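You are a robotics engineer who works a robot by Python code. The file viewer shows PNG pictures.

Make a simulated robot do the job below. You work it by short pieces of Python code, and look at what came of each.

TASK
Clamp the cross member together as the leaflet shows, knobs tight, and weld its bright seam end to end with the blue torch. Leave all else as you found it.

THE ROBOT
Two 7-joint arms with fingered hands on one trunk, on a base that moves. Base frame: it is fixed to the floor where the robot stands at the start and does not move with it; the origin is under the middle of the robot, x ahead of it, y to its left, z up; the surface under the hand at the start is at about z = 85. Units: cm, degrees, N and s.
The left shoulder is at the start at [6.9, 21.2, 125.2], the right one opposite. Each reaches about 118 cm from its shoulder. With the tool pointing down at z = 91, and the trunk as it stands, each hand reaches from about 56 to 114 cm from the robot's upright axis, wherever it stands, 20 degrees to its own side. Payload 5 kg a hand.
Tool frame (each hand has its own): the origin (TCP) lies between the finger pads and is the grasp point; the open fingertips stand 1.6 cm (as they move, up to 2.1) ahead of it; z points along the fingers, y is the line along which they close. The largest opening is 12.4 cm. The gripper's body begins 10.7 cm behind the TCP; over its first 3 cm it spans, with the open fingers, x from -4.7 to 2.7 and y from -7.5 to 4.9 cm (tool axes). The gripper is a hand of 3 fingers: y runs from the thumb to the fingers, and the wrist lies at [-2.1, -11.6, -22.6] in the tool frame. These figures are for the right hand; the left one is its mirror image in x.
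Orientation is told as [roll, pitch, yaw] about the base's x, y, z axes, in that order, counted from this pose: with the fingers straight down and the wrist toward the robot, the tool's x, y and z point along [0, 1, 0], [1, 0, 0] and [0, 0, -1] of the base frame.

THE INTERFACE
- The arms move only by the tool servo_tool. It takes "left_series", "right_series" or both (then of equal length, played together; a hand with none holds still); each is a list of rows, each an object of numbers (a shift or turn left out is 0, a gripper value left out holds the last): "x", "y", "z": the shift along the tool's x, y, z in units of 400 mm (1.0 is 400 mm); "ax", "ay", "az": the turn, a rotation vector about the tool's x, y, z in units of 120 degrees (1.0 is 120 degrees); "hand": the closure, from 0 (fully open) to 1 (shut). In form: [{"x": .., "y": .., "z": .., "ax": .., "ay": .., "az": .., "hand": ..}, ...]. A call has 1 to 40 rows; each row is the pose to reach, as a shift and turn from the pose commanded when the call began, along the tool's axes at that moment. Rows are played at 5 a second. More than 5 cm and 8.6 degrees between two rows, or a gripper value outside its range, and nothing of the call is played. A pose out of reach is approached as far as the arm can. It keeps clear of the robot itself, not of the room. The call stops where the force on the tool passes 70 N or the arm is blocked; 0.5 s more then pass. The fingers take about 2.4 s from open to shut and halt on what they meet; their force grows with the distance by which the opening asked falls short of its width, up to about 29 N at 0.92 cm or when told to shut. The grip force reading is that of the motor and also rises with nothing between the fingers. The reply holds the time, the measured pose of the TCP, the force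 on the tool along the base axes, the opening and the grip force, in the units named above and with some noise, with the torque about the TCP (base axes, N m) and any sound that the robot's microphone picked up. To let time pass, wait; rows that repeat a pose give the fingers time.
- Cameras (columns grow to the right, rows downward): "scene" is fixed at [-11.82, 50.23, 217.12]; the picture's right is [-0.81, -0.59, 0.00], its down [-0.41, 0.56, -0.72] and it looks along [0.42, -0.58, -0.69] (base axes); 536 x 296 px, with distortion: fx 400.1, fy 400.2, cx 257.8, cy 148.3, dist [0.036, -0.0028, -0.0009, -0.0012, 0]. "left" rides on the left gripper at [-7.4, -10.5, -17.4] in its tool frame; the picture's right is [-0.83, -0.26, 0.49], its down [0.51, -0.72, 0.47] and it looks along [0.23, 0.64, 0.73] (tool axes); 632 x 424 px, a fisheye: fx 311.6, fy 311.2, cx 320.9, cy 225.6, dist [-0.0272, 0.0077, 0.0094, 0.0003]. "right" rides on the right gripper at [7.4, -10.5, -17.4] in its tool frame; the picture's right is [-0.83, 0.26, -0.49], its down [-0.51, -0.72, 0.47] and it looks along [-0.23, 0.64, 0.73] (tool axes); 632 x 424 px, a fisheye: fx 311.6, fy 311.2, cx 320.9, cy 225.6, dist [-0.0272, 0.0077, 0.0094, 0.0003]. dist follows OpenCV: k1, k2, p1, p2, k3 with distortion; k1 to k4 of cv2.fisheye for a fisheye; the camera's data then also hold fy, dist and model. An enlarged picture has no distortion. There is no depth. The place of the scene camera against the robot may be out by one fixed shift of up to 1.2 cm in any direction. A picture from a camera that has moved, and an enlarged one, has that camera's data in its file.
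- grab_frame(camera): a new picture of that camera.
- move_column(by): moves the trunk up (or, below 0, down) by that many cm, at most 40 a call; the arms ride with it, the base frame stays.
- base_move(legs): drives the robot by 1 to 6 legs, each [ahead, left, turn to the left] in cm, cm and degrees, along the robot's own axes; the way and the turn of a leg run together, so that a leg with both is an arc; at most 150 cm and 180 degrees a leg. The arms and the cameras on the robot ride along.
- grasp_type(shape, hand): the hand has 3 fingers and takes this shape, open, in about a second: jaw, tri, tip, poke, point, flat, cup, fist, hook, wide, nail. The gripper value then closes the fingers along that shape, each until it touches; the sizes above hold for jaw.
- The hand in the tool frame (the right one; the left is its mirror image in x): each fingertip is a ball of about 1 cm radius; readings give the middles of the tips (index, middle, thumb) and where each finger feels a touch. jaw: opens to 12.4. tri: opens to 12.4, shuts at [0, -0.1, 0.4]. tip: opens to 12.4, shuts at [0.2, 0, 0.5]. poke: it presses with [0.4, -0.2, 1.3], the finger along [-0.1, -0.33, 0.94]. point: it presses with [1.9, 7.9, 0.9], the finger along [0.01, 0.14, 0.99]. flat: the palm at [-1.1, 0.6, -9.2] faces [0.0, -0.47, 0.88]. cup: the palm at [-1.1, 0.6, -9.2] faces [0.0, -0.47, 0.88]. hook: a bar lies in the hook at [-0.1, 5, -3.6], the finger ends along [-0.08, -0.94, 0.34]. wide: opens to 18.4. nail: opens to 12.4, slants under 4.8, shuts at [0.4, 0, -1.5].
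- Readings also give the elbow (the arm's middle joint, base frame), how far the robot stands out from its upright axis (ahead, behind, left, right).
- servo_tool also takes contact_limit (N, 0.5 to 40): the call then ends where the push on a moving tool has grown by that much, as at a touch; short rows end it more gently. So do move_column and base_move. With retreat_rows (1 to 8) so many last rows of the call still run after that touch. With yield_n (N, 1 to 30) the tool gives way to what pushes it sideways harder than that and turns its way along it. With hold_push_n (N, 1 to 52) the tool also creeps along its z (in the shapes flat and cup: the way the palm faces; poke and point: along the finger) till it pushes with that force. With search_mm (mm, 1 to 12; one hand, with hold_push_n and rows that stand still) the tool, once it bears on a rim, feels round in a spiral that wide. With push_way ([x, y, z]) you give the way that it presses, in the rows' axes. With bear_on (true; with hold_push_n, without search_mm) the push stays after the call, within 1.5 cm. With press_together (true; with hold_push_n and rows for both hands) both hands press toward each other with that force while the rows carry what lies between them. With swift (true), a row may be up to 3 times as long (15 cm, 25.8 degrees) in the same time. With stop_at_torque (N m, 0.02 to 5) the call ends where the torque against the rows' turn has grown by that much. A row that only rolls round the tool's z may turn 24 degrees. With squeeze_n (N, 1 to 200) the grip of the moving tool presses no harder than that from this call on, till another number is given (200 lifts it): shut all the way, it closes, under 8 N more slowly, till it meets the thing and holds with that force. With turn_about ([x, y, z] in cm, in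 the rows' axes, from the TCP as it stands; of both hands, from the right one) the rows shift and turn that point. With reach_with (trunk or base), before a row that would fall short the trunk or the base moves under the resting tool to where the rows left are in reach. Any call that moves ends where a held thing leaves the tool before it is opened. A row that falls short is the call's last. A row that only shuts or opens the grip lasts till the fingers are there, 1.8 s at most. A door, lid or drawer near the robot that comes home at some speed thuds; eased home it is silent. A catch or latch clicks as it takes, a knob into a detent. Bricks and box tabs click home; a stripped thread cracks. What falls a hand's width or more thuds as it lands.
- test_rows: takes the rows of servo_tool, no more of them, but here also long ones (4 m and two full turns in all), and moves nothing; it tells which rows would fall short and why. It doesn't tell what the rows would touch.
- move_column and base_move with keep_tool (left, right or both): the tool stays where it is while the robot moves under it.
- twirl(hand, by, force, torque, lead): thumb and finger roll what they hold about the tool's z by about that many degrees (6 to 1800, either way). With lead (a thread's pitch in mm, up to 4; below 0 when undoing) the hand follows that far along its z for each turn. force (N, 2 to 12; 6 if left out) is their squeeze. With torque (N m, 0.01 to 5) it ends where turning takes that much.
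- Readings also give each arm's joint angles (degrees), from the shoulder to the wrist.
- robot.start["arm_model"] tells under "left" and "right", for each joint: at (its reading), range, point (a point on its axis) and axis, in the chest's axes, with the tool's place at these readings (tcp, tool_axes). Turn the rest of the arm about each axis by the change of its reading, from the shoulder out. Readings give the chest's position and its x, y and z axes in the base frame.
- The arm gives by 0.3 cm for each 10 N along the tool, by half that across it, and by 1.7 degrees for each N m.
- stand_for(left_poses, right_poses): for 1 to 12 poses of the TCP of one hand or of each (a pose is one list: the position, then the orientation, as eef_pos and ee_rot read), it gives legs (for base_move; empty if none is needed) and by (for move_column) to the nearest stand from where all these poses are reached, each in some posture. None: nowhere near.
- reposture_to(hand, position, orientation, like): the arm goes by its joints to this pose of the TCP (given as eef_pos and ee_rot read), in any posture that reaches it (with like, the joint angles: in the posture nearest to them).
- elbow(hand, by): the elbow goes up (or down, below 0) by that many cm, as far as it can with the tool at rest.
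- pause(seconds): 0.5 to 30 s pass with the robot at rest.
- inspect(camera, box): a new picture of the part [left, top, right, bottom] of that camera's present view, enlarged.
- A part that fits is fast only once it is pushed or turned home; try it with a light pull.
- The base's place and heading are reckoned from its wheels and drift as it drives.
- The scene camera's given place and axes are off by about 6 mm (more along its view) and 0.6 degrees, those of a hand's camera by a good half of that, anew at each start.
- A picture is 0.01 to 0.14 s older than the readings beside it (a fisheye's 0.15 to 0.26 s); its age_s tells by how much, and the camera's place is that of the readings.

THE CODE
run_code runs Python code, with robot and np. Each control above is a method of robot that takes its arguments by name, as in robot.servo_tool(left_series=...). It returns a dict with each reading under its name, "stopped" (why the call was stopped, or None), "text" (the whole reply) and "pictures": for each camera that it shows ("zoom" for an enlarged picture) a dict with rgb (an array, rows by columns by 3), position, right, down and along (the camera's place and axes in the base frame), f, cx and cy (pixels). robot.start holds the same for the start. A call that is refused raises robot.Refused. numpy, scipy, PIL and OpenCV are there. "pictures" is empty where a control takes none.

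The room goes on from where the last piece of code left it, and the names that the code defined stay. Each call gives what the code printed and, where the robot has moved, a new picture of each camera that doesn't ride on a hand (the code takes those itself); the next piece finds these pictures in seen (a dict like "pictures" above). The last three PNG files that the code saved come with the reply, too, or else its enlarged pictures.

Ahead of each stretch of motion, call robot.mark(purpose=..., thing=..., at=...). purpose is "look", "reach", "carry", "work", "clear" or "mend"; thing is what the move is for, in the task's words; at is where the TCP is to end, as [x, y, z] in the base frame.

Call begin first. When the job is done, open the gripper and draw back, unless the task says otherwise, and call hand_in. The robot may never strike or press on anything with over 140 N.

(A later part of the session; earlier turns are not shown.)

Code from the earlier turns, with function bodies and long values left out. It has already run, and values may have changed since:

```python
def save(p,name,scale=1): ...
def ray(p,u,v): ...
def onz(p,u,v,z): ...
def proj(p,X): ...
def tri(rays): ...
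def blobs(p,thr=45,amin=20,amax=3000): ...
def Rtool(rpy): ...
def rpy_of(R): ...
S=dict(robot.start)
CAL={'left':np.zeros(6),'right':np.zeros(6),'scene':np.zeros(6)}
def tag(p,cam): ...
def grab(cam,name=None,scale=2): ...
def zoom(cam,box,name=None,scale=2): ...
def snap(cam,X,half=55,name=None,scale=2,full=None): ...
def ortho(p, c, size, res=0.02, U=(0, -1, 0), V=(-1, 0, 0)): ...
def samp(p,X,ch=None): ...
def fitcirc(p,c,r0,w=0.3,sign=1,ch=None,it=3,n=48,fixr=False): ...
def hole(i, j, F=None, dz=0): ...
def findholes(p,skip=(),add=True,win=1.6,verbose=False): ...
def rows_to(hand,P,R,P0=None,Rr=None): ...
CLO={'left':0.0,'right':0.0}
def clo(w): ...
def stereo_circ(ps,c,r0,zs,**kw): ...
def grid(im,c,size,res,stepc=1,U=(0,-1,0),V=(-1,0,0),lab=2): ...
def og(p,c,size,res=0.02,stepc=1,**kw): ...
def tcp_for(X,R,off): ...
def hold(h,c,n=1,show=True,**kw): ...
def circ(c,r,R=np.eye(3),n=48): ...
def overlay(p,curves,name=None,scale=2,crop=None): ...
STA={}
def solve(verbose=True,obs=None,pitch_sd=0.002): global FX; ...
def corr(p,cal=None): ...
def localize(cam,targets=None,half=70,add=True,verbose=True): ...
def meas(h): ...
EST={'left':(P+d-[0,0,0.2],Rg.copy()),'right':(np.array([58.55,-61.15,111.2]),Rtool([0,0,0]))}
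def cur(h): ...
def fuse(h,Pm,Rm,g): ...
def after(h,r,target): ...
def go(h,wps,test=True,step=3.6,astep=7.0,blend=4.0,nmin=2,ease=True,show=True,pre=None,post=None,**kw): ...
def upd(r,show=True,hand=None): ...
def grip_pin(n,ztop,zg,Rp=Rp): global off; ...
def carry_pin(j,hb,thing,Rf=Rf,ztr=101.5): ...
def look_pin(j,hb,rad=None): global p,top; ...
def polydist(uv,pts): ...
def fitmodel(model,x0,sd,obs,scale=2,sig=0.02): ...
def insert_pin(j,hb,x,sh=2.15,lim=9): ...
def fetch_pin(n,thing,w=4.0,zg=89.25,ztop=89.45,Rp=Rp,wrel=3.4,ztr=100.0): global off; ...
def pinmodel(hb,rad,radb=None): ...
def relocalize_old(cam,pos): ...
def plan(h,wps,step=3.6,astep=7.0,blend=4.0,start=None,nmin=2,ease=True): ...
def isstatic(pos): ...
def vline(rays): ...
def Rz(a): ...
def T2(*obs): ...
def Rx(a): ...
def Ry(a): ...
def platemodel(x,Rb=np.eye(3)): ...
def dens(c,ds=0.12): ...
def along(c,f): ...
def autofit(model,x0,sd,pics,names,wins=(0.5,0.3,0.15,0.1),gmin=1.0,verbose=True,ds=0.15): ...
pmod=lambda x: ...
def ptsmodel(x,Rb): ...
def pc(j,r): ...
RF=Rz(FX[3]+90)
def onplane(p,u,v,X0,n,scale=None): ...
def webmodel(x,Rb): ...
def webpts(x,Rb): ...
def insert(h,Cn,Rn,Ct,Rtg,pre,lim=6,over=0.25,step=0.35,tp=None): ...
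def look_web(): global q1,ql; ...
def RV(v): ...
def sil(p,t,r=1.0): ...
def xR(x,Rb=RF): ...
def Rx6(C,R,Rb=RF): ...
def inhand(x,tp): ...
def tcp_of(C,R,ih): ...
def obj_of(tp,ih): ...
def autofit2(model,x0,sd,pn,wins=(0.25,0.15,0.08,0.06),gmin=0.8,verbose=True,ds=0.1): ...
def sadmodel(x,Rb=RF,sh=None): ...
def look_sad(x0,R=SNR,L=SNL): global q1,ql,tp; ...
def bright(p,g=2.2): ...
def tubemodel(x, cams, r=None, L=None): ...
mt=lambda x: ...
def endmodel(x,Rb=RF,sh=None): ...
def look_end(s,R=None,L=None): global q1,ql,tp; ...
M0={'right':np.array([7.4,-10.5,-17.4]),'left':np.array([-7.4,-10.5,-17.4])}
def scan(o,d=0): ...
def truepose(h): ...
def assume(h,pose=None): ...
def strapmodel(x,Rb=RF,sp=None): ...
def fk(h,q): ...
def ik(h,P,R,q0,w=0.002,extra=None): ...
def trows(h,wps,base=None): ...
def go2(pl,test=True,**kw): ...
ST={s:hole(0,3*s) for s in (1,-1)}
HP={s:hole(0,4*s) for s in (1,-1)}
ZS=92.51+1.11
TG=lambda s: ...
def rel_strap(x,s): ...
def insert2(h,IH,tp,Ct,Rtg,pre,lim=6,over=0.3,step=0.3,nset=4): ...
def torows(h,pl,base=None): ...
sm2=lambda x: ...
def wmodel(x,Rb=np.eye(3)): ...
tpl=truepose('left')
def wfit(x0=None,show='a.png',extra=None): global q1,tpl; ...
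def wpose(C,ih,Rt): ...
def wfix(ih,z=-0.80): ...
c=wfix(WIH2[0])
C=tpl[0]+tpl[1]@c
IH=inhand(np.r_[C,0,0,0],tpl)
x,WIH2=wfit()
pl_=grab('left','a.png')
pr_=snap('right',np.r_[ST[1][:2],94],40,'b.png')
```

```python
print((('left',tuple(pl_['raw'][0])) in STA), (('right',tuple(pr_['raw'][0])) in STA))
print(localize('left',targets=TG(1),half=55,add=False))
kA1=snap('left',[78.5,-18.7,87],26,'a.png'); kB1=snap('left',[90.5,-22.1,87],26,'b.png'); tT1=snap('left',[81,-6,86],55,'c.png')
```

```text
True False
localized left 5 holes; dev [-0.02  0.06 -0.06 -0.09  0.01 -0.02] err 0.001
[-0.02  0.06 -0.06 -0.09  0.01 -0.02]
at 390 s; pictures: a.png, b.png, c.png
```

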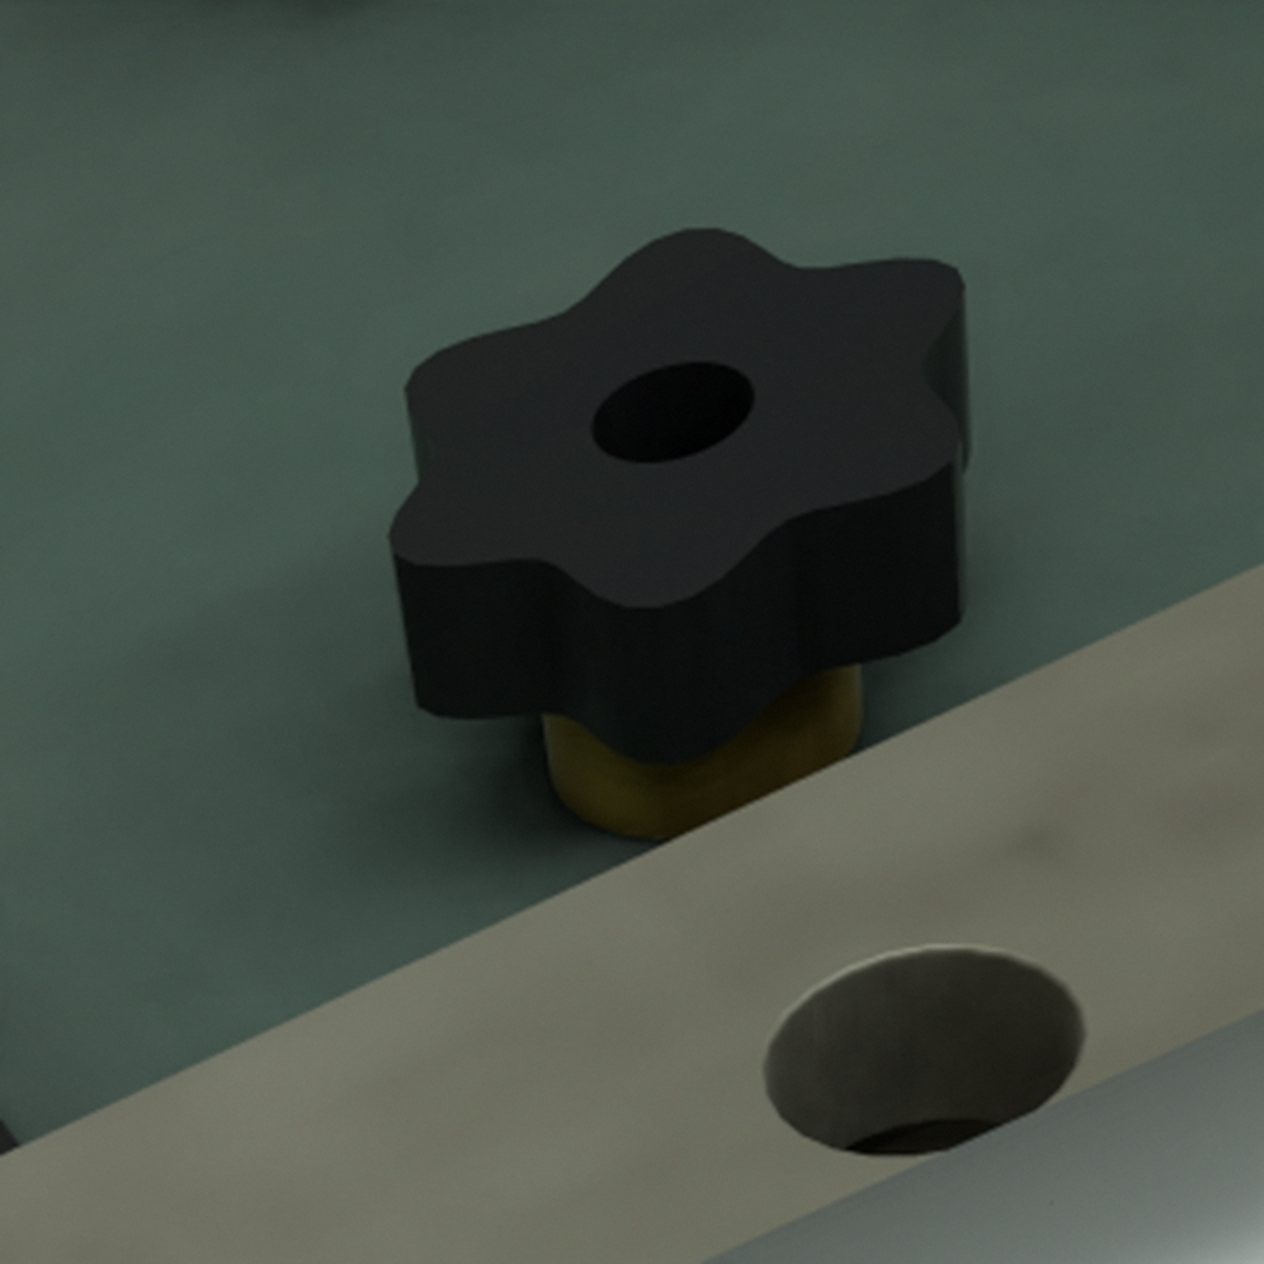

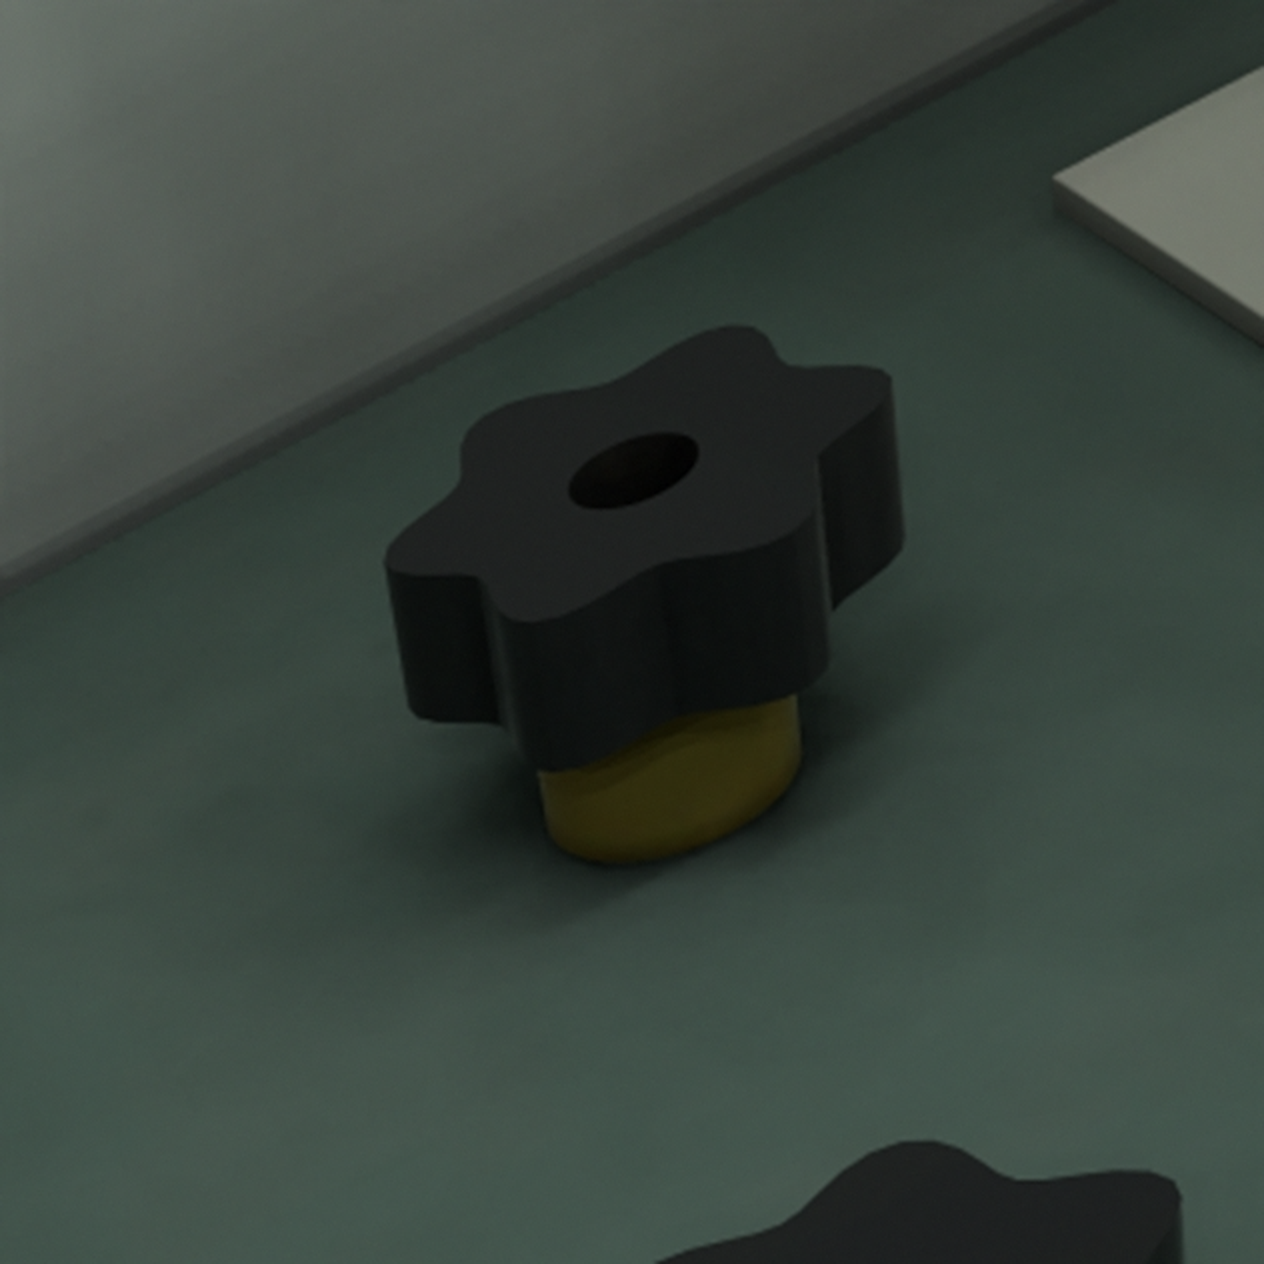

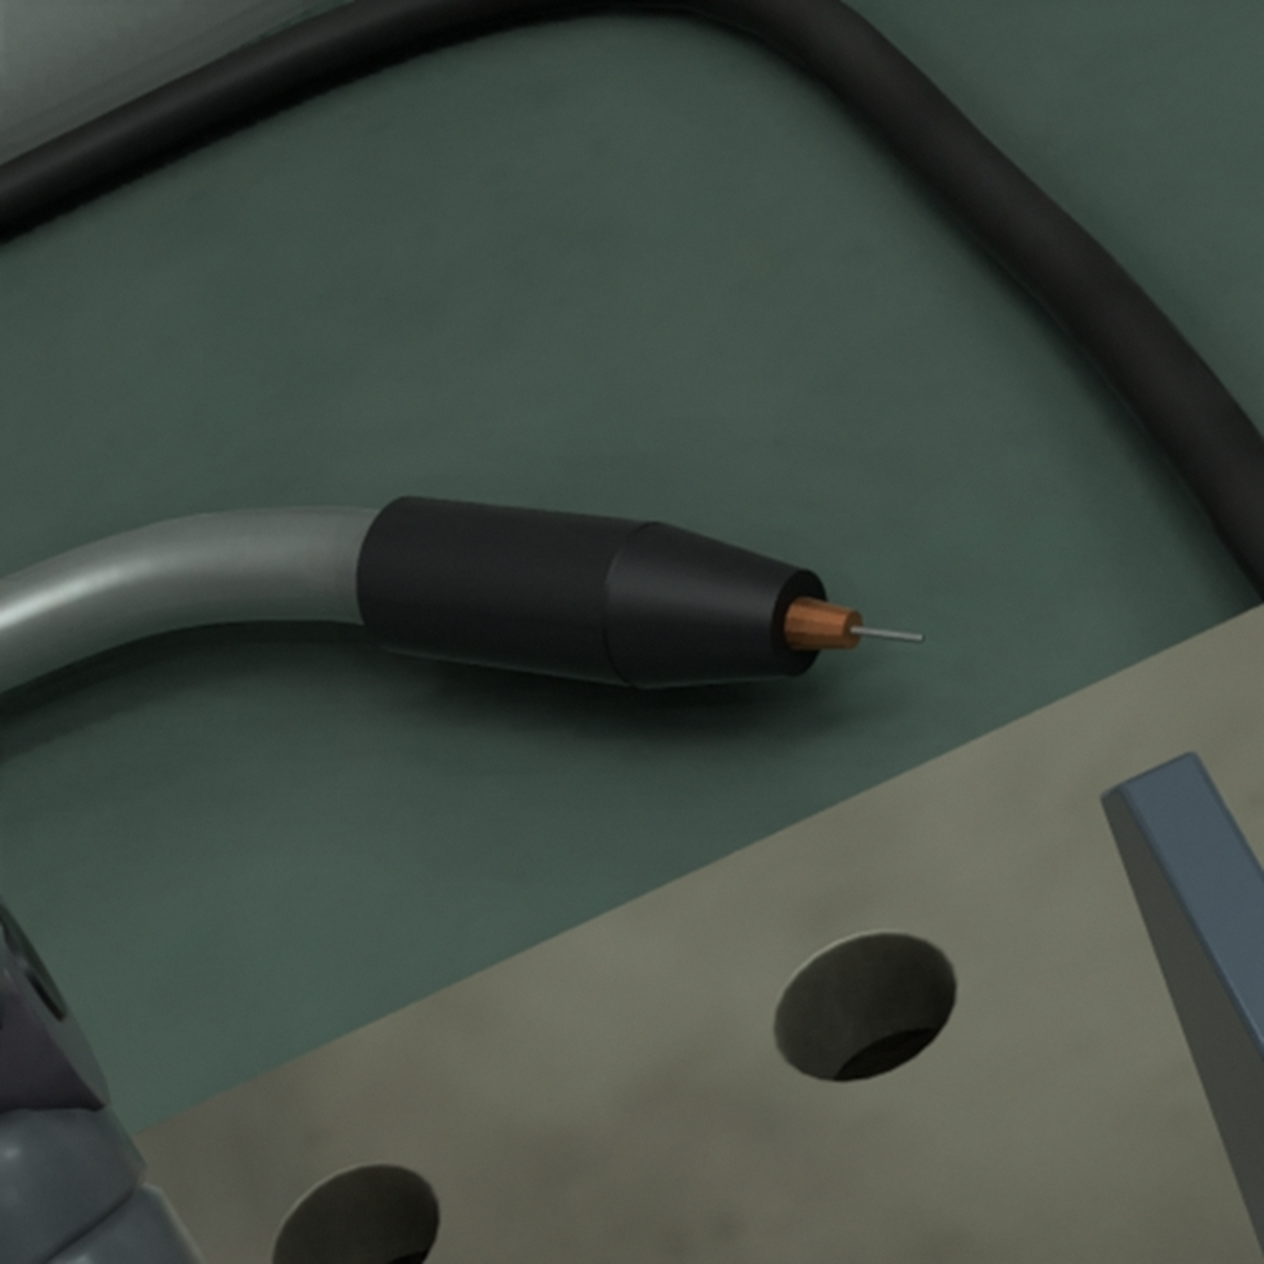

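```python
P,R=cur('left')
robot.mark(purpose='clear',thing='first washer',at=[float(P[0]),float(P[1]),97.5])
r=go('left',[(P+[0,0,4.0],None)],pre=[clo(3.6)]*2,step=2.0,ease=1,show=False); print(r['stopped'])
robot.mark(purpose='reach',thing='second washer',at=[69.6,15.5,89.5])
r=go('left',[((62.5,1.5,99.0),(-3,-1,2)),((68.5,13.5,96),(0,-1,0)),((69.63,15.55,89.5),(0,-1,0))],step=3.0); print(r['stopped'])
f=grab('left','a.png'); q=snap('left',[69.63,15.11,86.6],50,'b.png'); q2=snap('left',np.r_[ST[1][:2],94.2],40,'c.png')
```

```text
None
left pos [69.64, 15.49, 89.48] rot [-0.1, -0.8, 0.3] F [0.1, 0.2, -0.1] T [0.02, 0.0, 0.01] w 3.59 gf 0.1 elb [34.1, 53.54, 121.97] | t 395.3
None
at 395 s; pictures: scene, a.png, b.png, c.png
```

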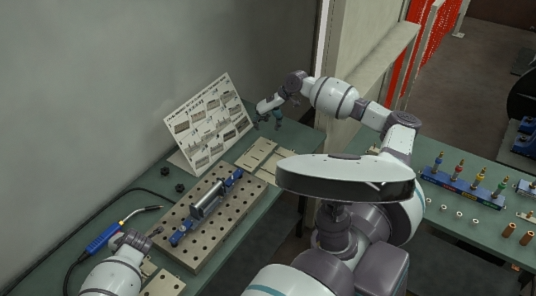

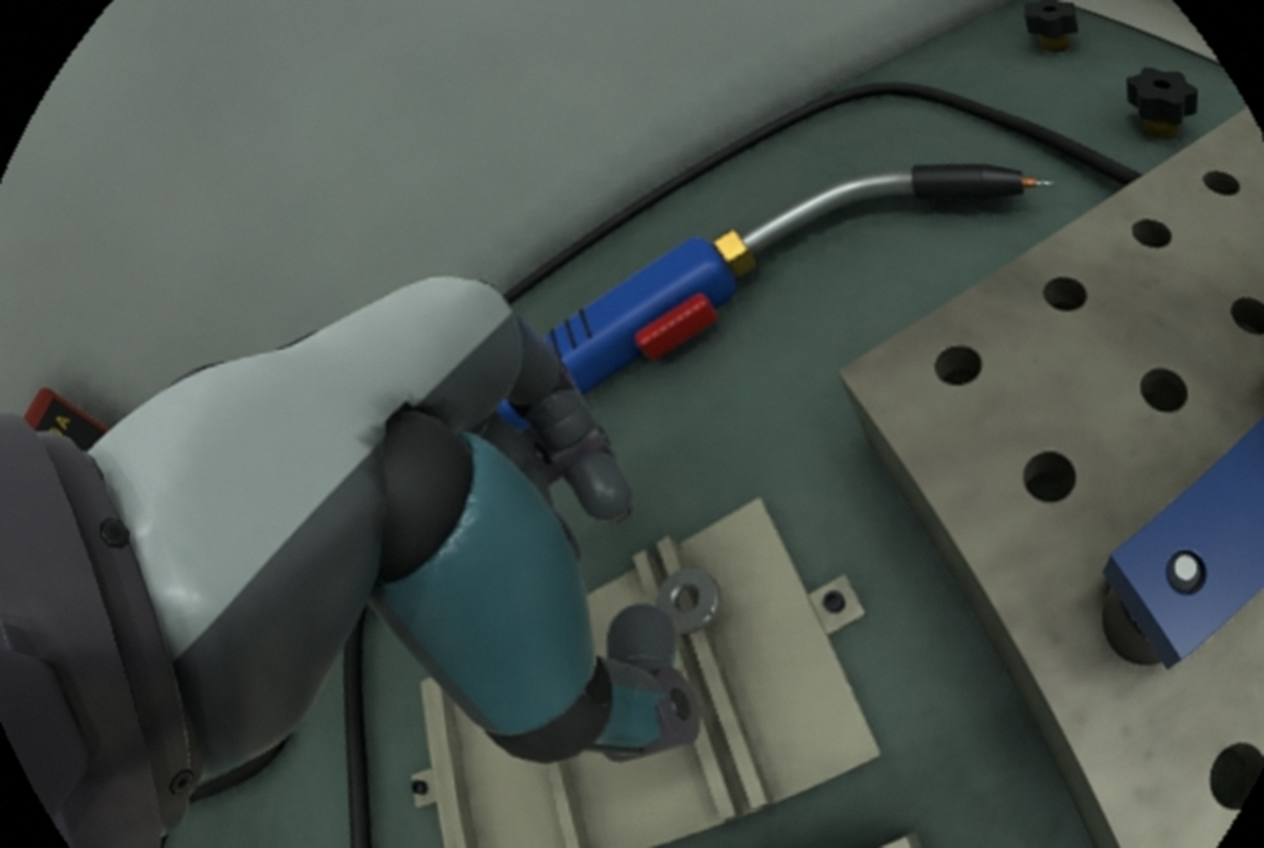

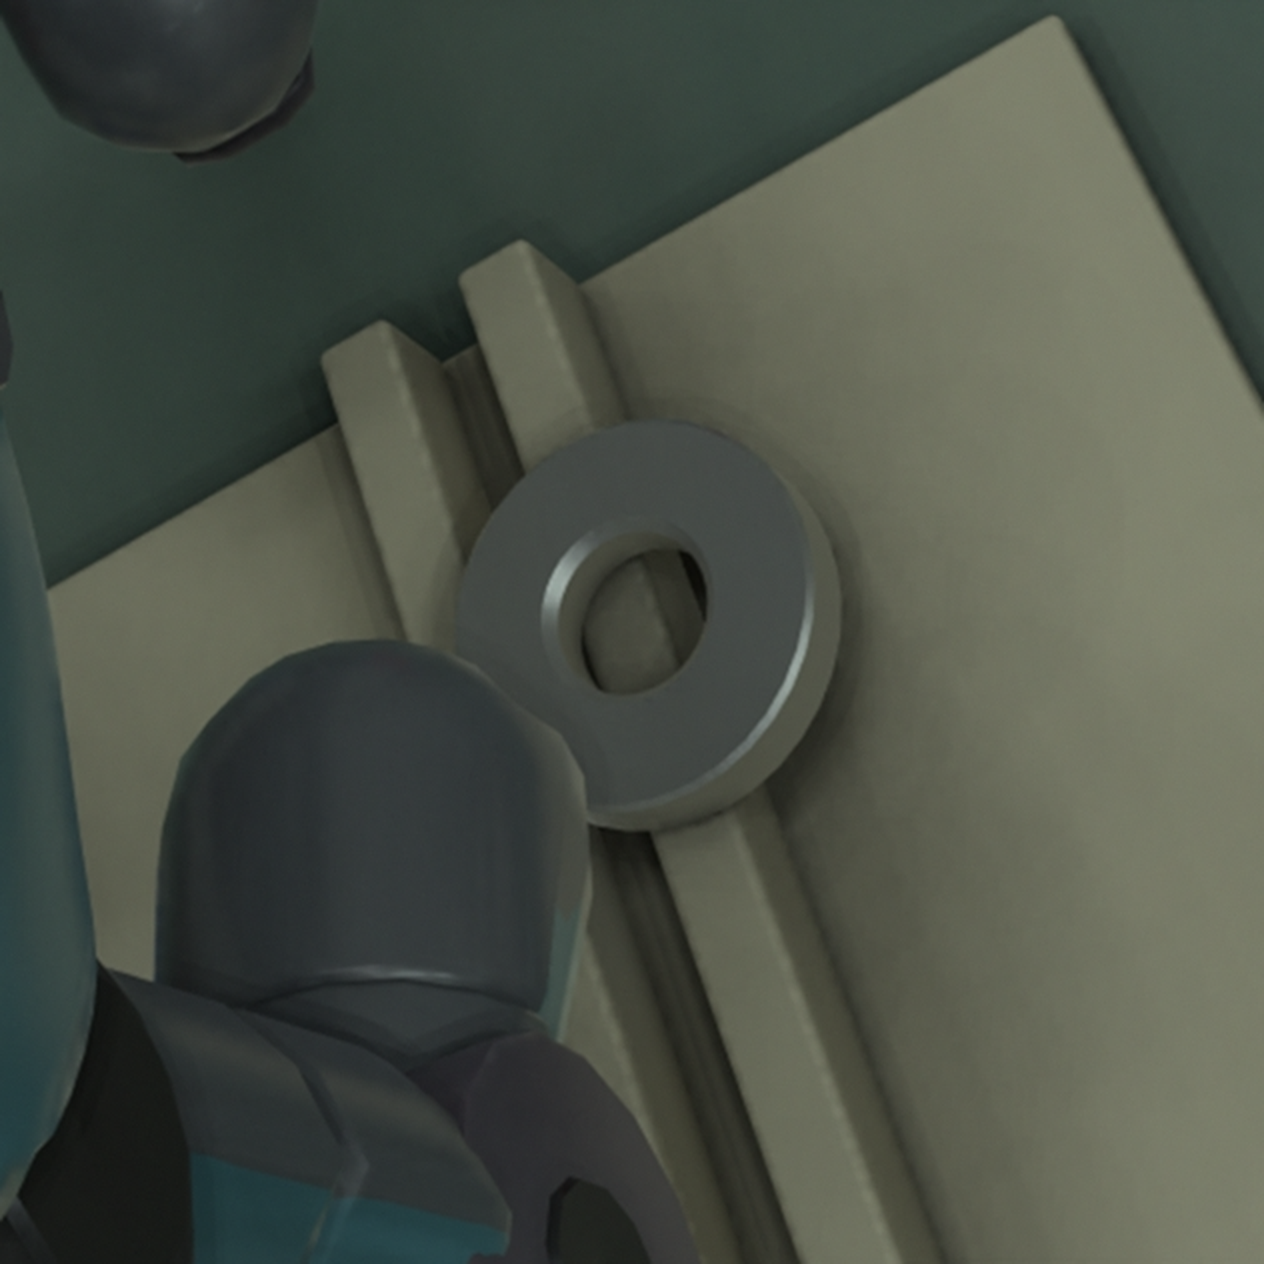

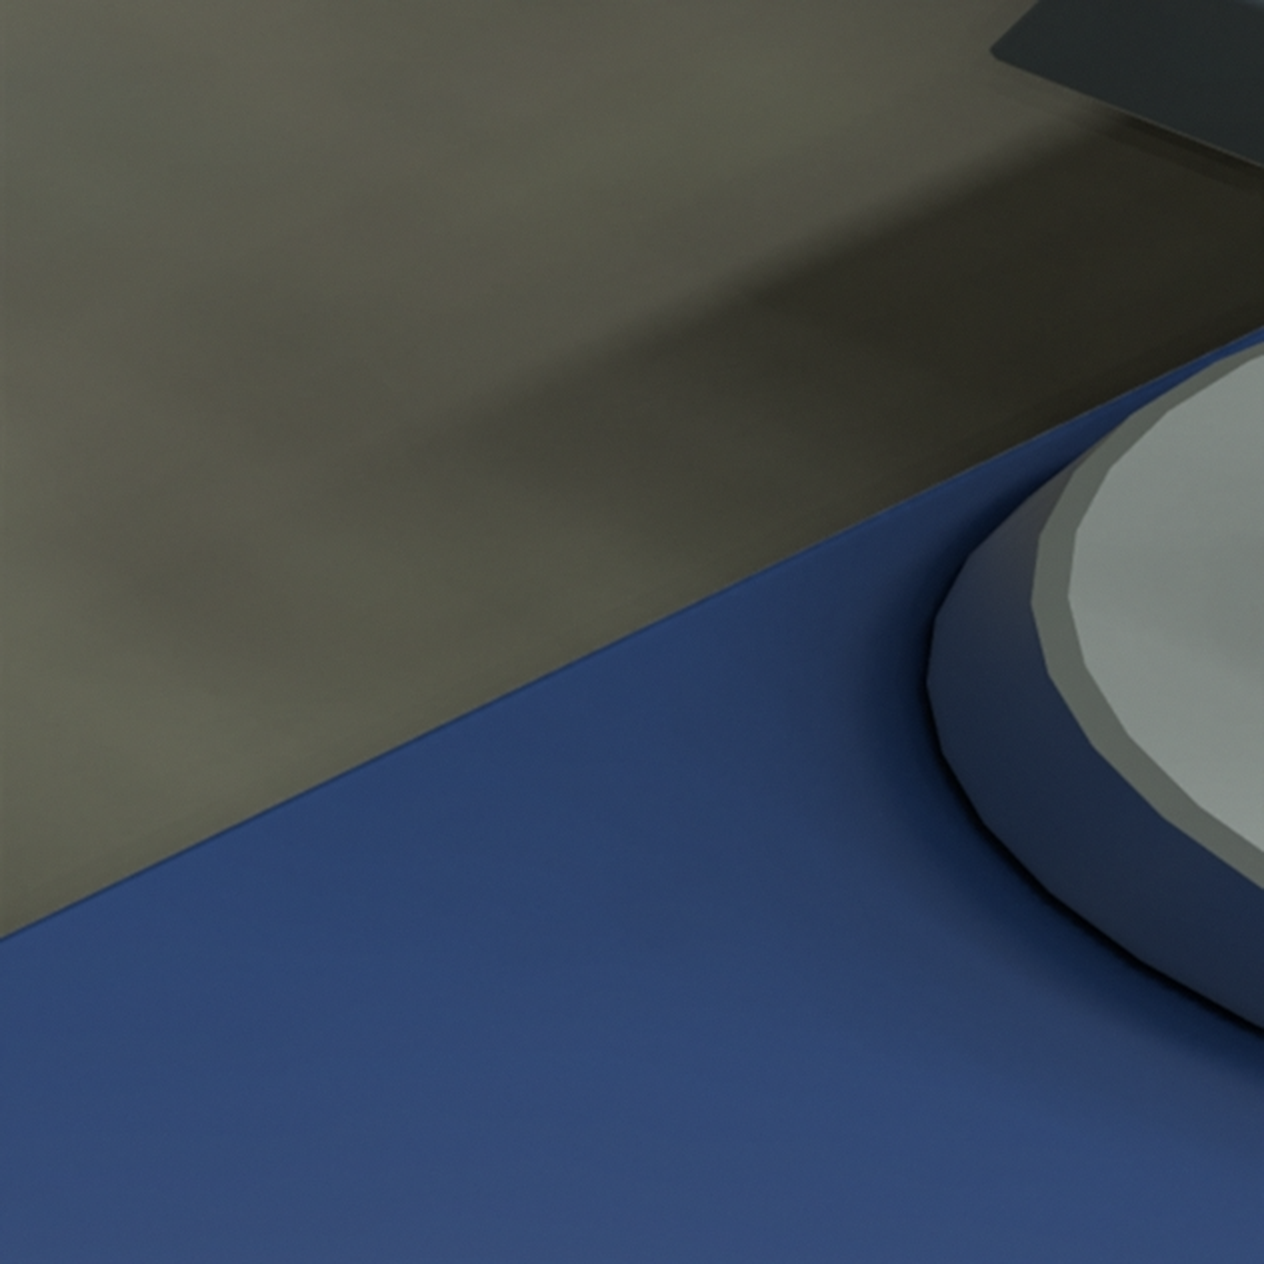

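```python
print(localize('left',targets=[hole(2,4),hole(1,4),hole(2,3),hole(1,3),hole(2,2),hole(-1,4)],half=55,add=False))
q=corr(q)
c=fitcirc(q,[69.63,15.11,86.62],1.27,0.2,0) if False else None
for nm,(u,v,z) in dict(r1a=(520,241,86.16),r1b=(461,277,86.16),r2a=(381,321,86.16),r2b=(322,356,86.16),r1c=(893,1262,86.16),r1d=(803,1262,86.16),hc=(624,606,86.62)).items():
    print(nm,onz(q,(u+.5)/2-.5,(v+.5)/2-.5,z))
tH2=snap('left',[86,13,87],75,'a.png'); tT2=snap('left',[82,-3,86.5],75,'b.png'); kA2=snap('left',[78.5,-18.7,87],26); kB2=snap('left',[90.5,-22.1,87],22); fT2=corr(f)
save(kA2,'c.png',2)
```

```text
localized left 13 holes; dev [-0.05 -0.02 -0.17 -0.09 -0.03  0.  ] err 0.006
[-0.05 -0.02 -0.17 -0.09 -0.03  0.  ]
r1a [72.81 15.14 86.16]
r1b [72.78 15.65 86.16]
r2a [72.78 16.33 86.16]
r2b [72.76 16.85 86.16]
r1c [65.43 14.96 86.16]
r1d [65.64 15.48 86.16]
hc [69.66 15.1  86.62]
at 395 s; pictures: a.png, b.png, c.png
```

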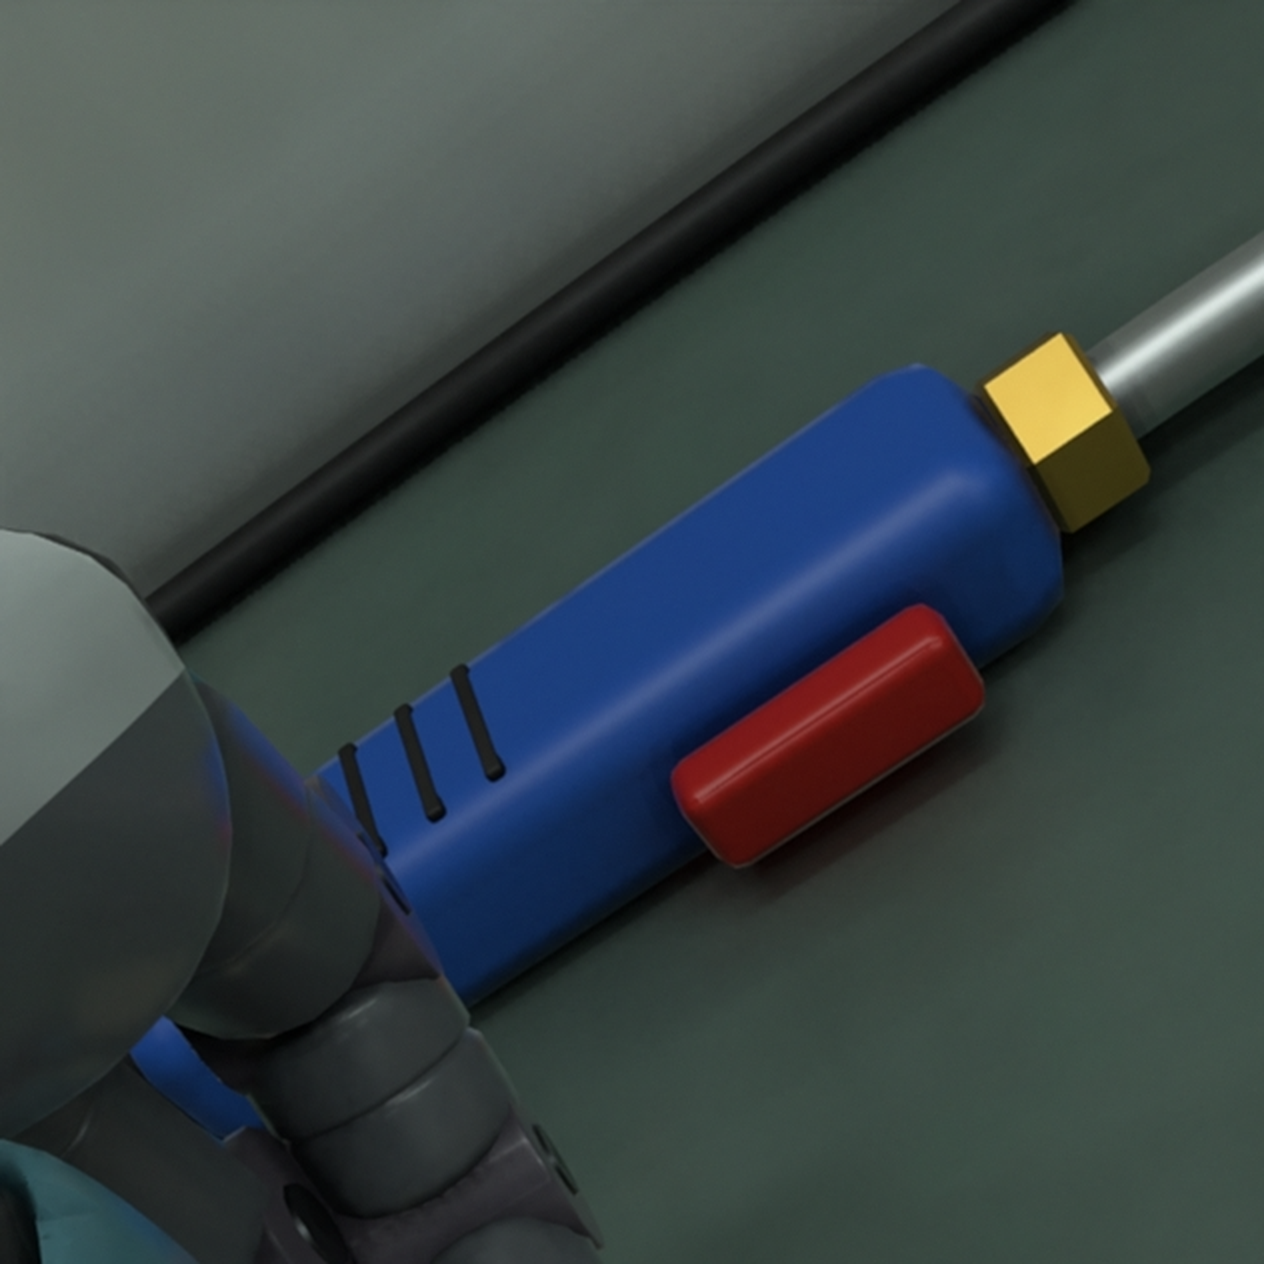

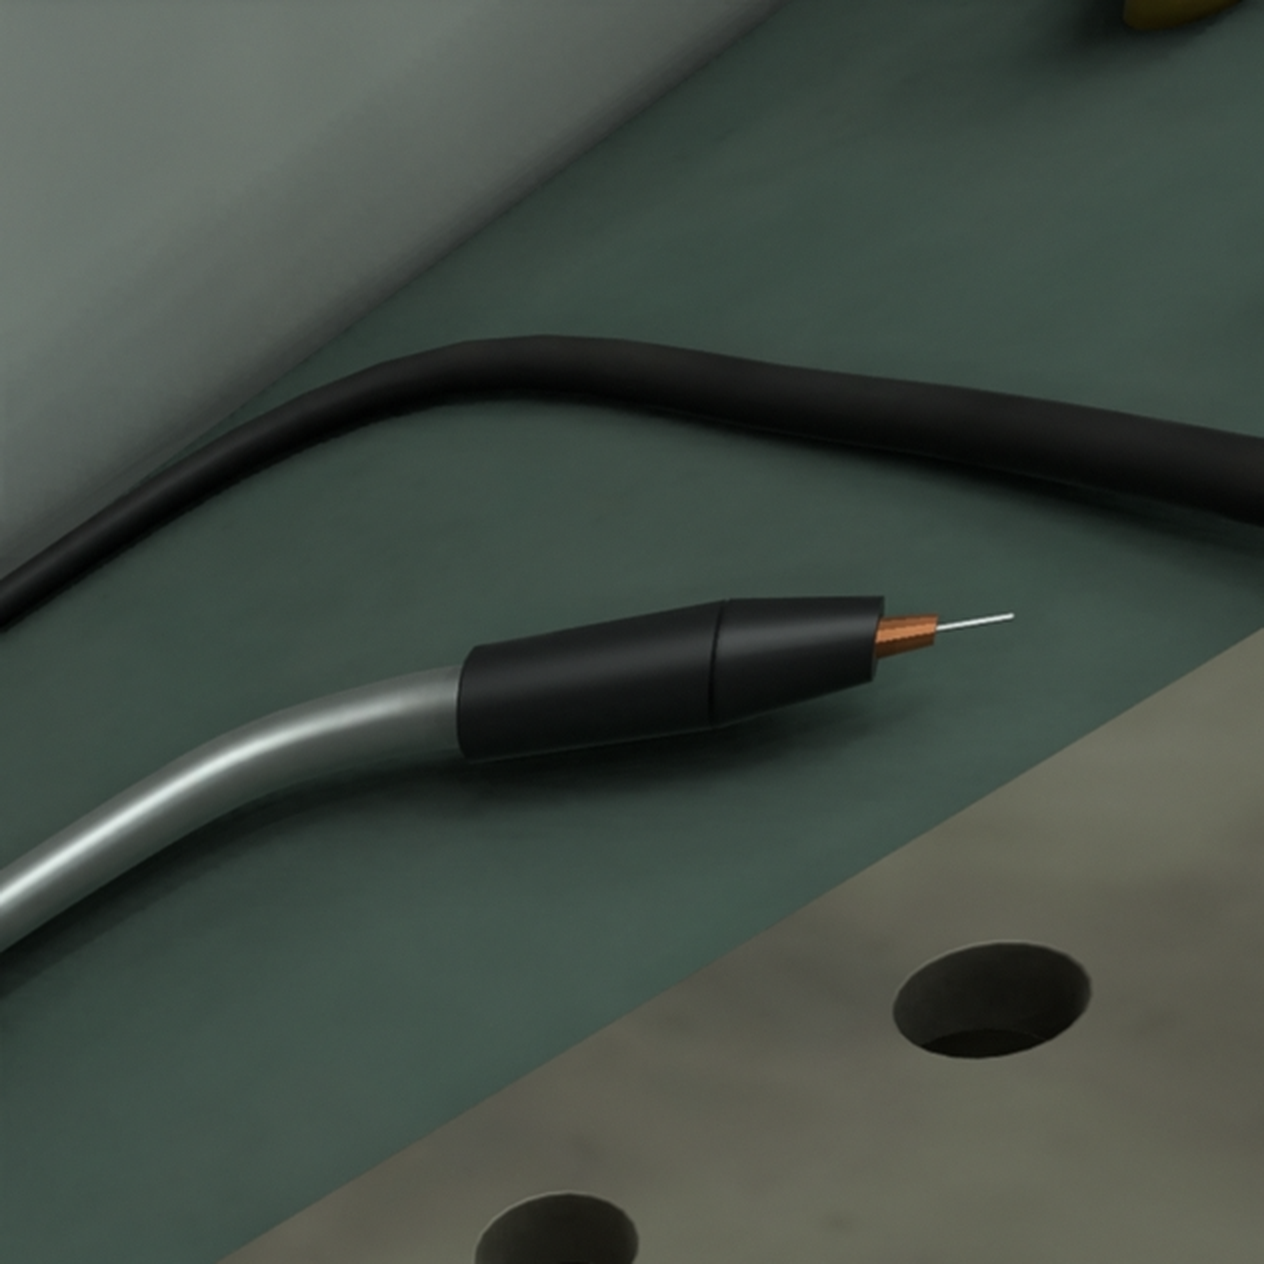

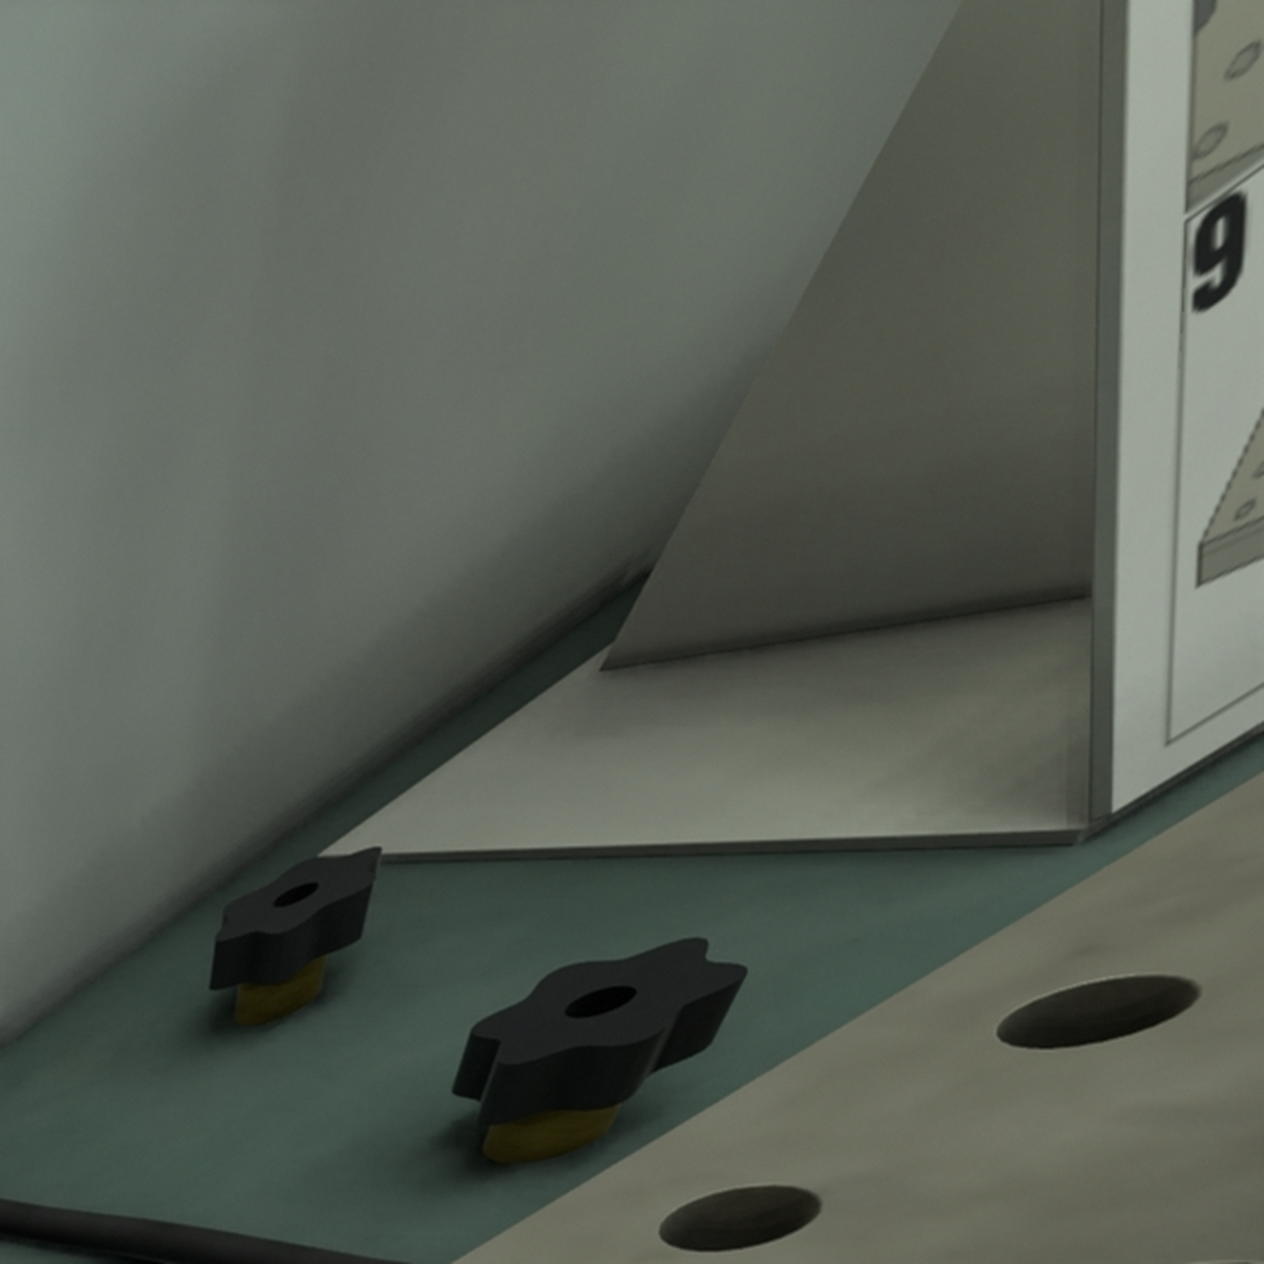

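```python
tp=truepose('left'); print(tp[0],rpy_of(tp[1]),cur('left')[0],rpy_of(cur('left')[1]))
print({k:v for k,v in S.items() if k.startswith('left') and ('tip' in k or 'finger' in k)})
print(r['text'])
print(T2((kA1,673,412),(kA2,601,1002)), T2((kB1,634,470),(kA2,296,895)), T2((tT1,923,637),(tT2,1013,616)))
```

```text
[69.56 15.64 89.56] [-0.13 -0.89  0.3 ] [69.63 15.53 89.49] [-0.03 -0.94  0.09]
{'left_fingertips': [[-0.4, 2.82, -1.47], [1.32, -0.38, -5.78], [-0.3, -2.86, -1.67]]}
clock: 395.3
left_eef_pos: [69.64, 15.49, 89.48]
left_ee_rot: [-0.1, -0.8, 0.3]
left_wrist_force: [0.1, 0.2, -0.1]
left_ft_torque: [0.02, 0.0, 0.01]
left_gripper_width: 3.59
left_grasp_force: 0.1
left_shape: nail
left_fingertips: [[-0.4, 2.82, -1.47], [1.32, -0.38, -5.78], [-0.3, -2.86, -1.67]]
left_joint angles: [76.5, 46.9, -89.6, 105.9, 32.1, -63.4, 74.1]
left_elbow: [34.1, 53.54, 121.97]
right_eef_pos: [62.04, -59.06, 101.98]
right_ee_rot: [0.3, 0.0, 35.0]
right_wrist_force: [0.4, -0.2, -0.5]
right_ft_torque: [0.0, -0.02, -0.02]
right_gripper_width: 5.94
right_grasp_force: 0.0
right_shape: tip
right_fingertips: [[-0.02, 4.08, 0.48], [-1.2, -0.44, -5.73], [0.04, -4.18, 0.36]]
right_joint angles: [26.8, 71.0, -11.5, 88.9, 92.7, -64.3, -36.3]
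right_elbow: [9.63, -66.33, 121.66]
left joints allow a turn about the tool's z of: [220.0, -120.0]
trunk travel left (down, up): [-54.7, 1.6]
robot x, y, heading: [-0.26, 0.08, 0.0]
stands out: [77.5, 26.0, 61.6, 78.1]
chest position: [-0.16, -0.11, 136.89]
chest axes: [[0.9829, 0.0, -0.1842], [0.0, 1.0, 0.0], [0.1842, 0.0, 0.9829]]
(array([ 79.57, -19.79,  87.93]), np.float64(0.01)) (array([ 91.67, -23.08,  87.92]), np.float64(0.01)) (array([78.62, -9.35, 86.51]), np.float64(0.0))
at 395 s; pictures: none, as the robot has not moved
```

```python
EST['left']=tp
Rg=Rtool([0,-1,0.8])
robot.mark(purpose='reach',thing='second washer',at=[69.7,15.52,85.66])
pl=plan('left',[((69.70,15.52,87.2),Rg)],step=0.7,ease=False)
pl+=plan('left',[((69.70,15.52,85.45),Rg)],step=0.3,ease=False,start=(np.array([69.70,15.52,87.2]),Rg))
r=upd(robot.servo_tool(left_series=torows('left',pl),contact_limit=2.5),hand='left'); after('left',r,pl[-1][:2]); print(r['stopped'])
print(localize('left',targets=[hole(2,4),hole(1,4),hole(2,3)],half=55,add=False))
tp=truepose('left'); print(tp[0],rpy_of(tp[1]))
q=snap('left',[69.66,15.1,86.6],50,'a.png')
```

```text
left pos [69.79, 15.43, 85.71] rot [-0.1, -0.9, 0.9] F [0.2, -0.3, -0.1] T [0.01, 0.0, 0.04] w 3.62 gf 0.1 elb [34.14, 52.69, 120.24] | t 398.2
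   > stopped in row 10 (left hand): the force on the tool changed by as much as was asked; the commanded pose now lies on the row's line, as far along as the tool got
stopped in row 10 (left hand): the force on the tool changed by as much as was asked; the commanded pose now lies on the row's line, as far along as the tool got
too few holes 3
None
[69.63 15.66 85.72] [-0.1 -0.9  0.9]
at 398 s; pictures: scene, a.png
```

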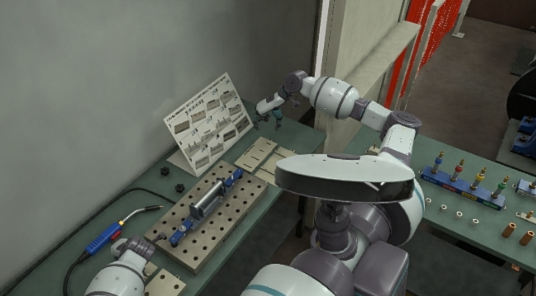

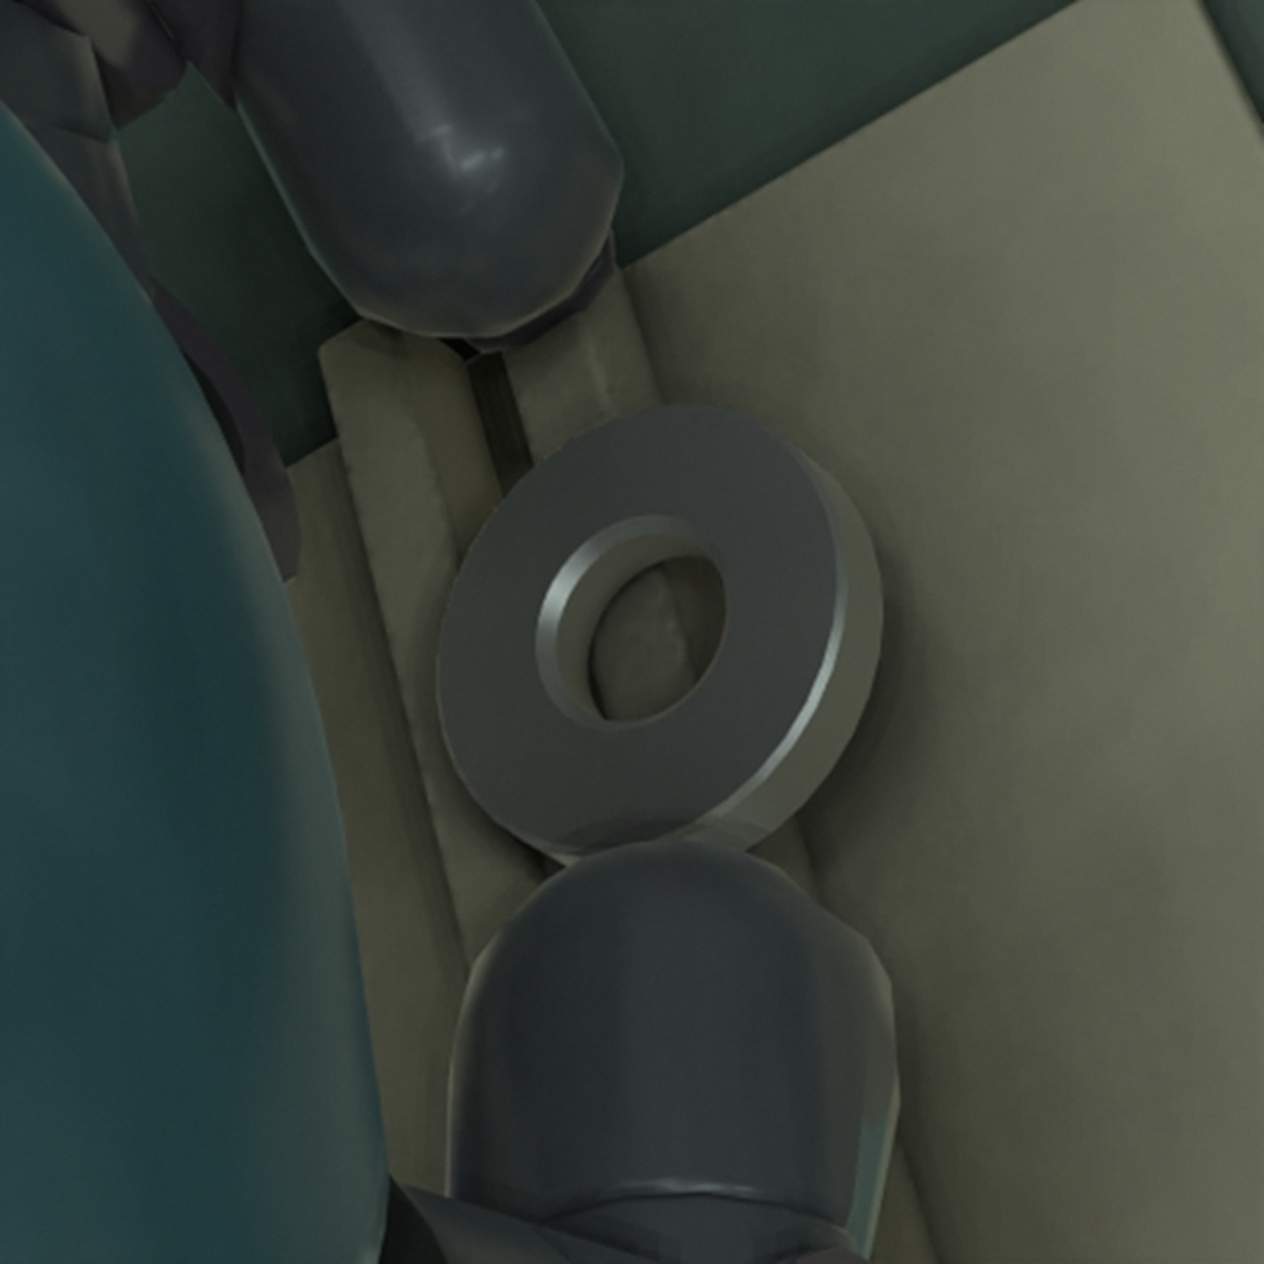

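```python
X=onz(q,(632+.5)/2-.5,(624+.5)/2-.5,86.62); print(X,tp[1].T@(X-tp[0]))
for u,v in [(482,352),(575,315),(612,275)]:
    X=onz(q,(u+.5)/2-.5,(v+.5)/2-.5,86.18); print(X,tp[1].T@(X-tp[0]))
```

```text
[69.52 15.11 86.62] [-0.54 -0.1  -0.9 ]
[71.98 15.78 86.18] [ 0.09  2.36 -0.42]
[71.88 15.14 86.18] [-0.56  2.25 -0.42]
[72.   14.84 86.18] [-0.86  2.37 -0.42]
at 398 s; pictures: none, as the robot has not moved
```

```python
robot.mark(purpose='reach',thing='second washer',at=[69.7,15.5,85.7])
r=robot.servo_tool(left_series=[{'hand':1.0}]*3,squeeze_n=5,hold_push_n=3); CLO['left']=1.0; upd(r,hand='left'); after('left',r,None)
q=snap('left',[69.6,15.1,86.6],50,'a.png')
```

```text
left pos [69.62, 15.44, 85.66] rot [-0.1, -0.9, 0.9] F [0.16, 0.53, 3.32] T [-0.03, 0.01, 0.01] w 1.75 gf 5.6 elb [34.14, 52.69, 120.24] | t 400.1
   > left_touch: [[-0.39, 1.03, -0.8], -, [-0.15, -1.5, -0.84]]
at 400 s; pictures: scene, a.png
```

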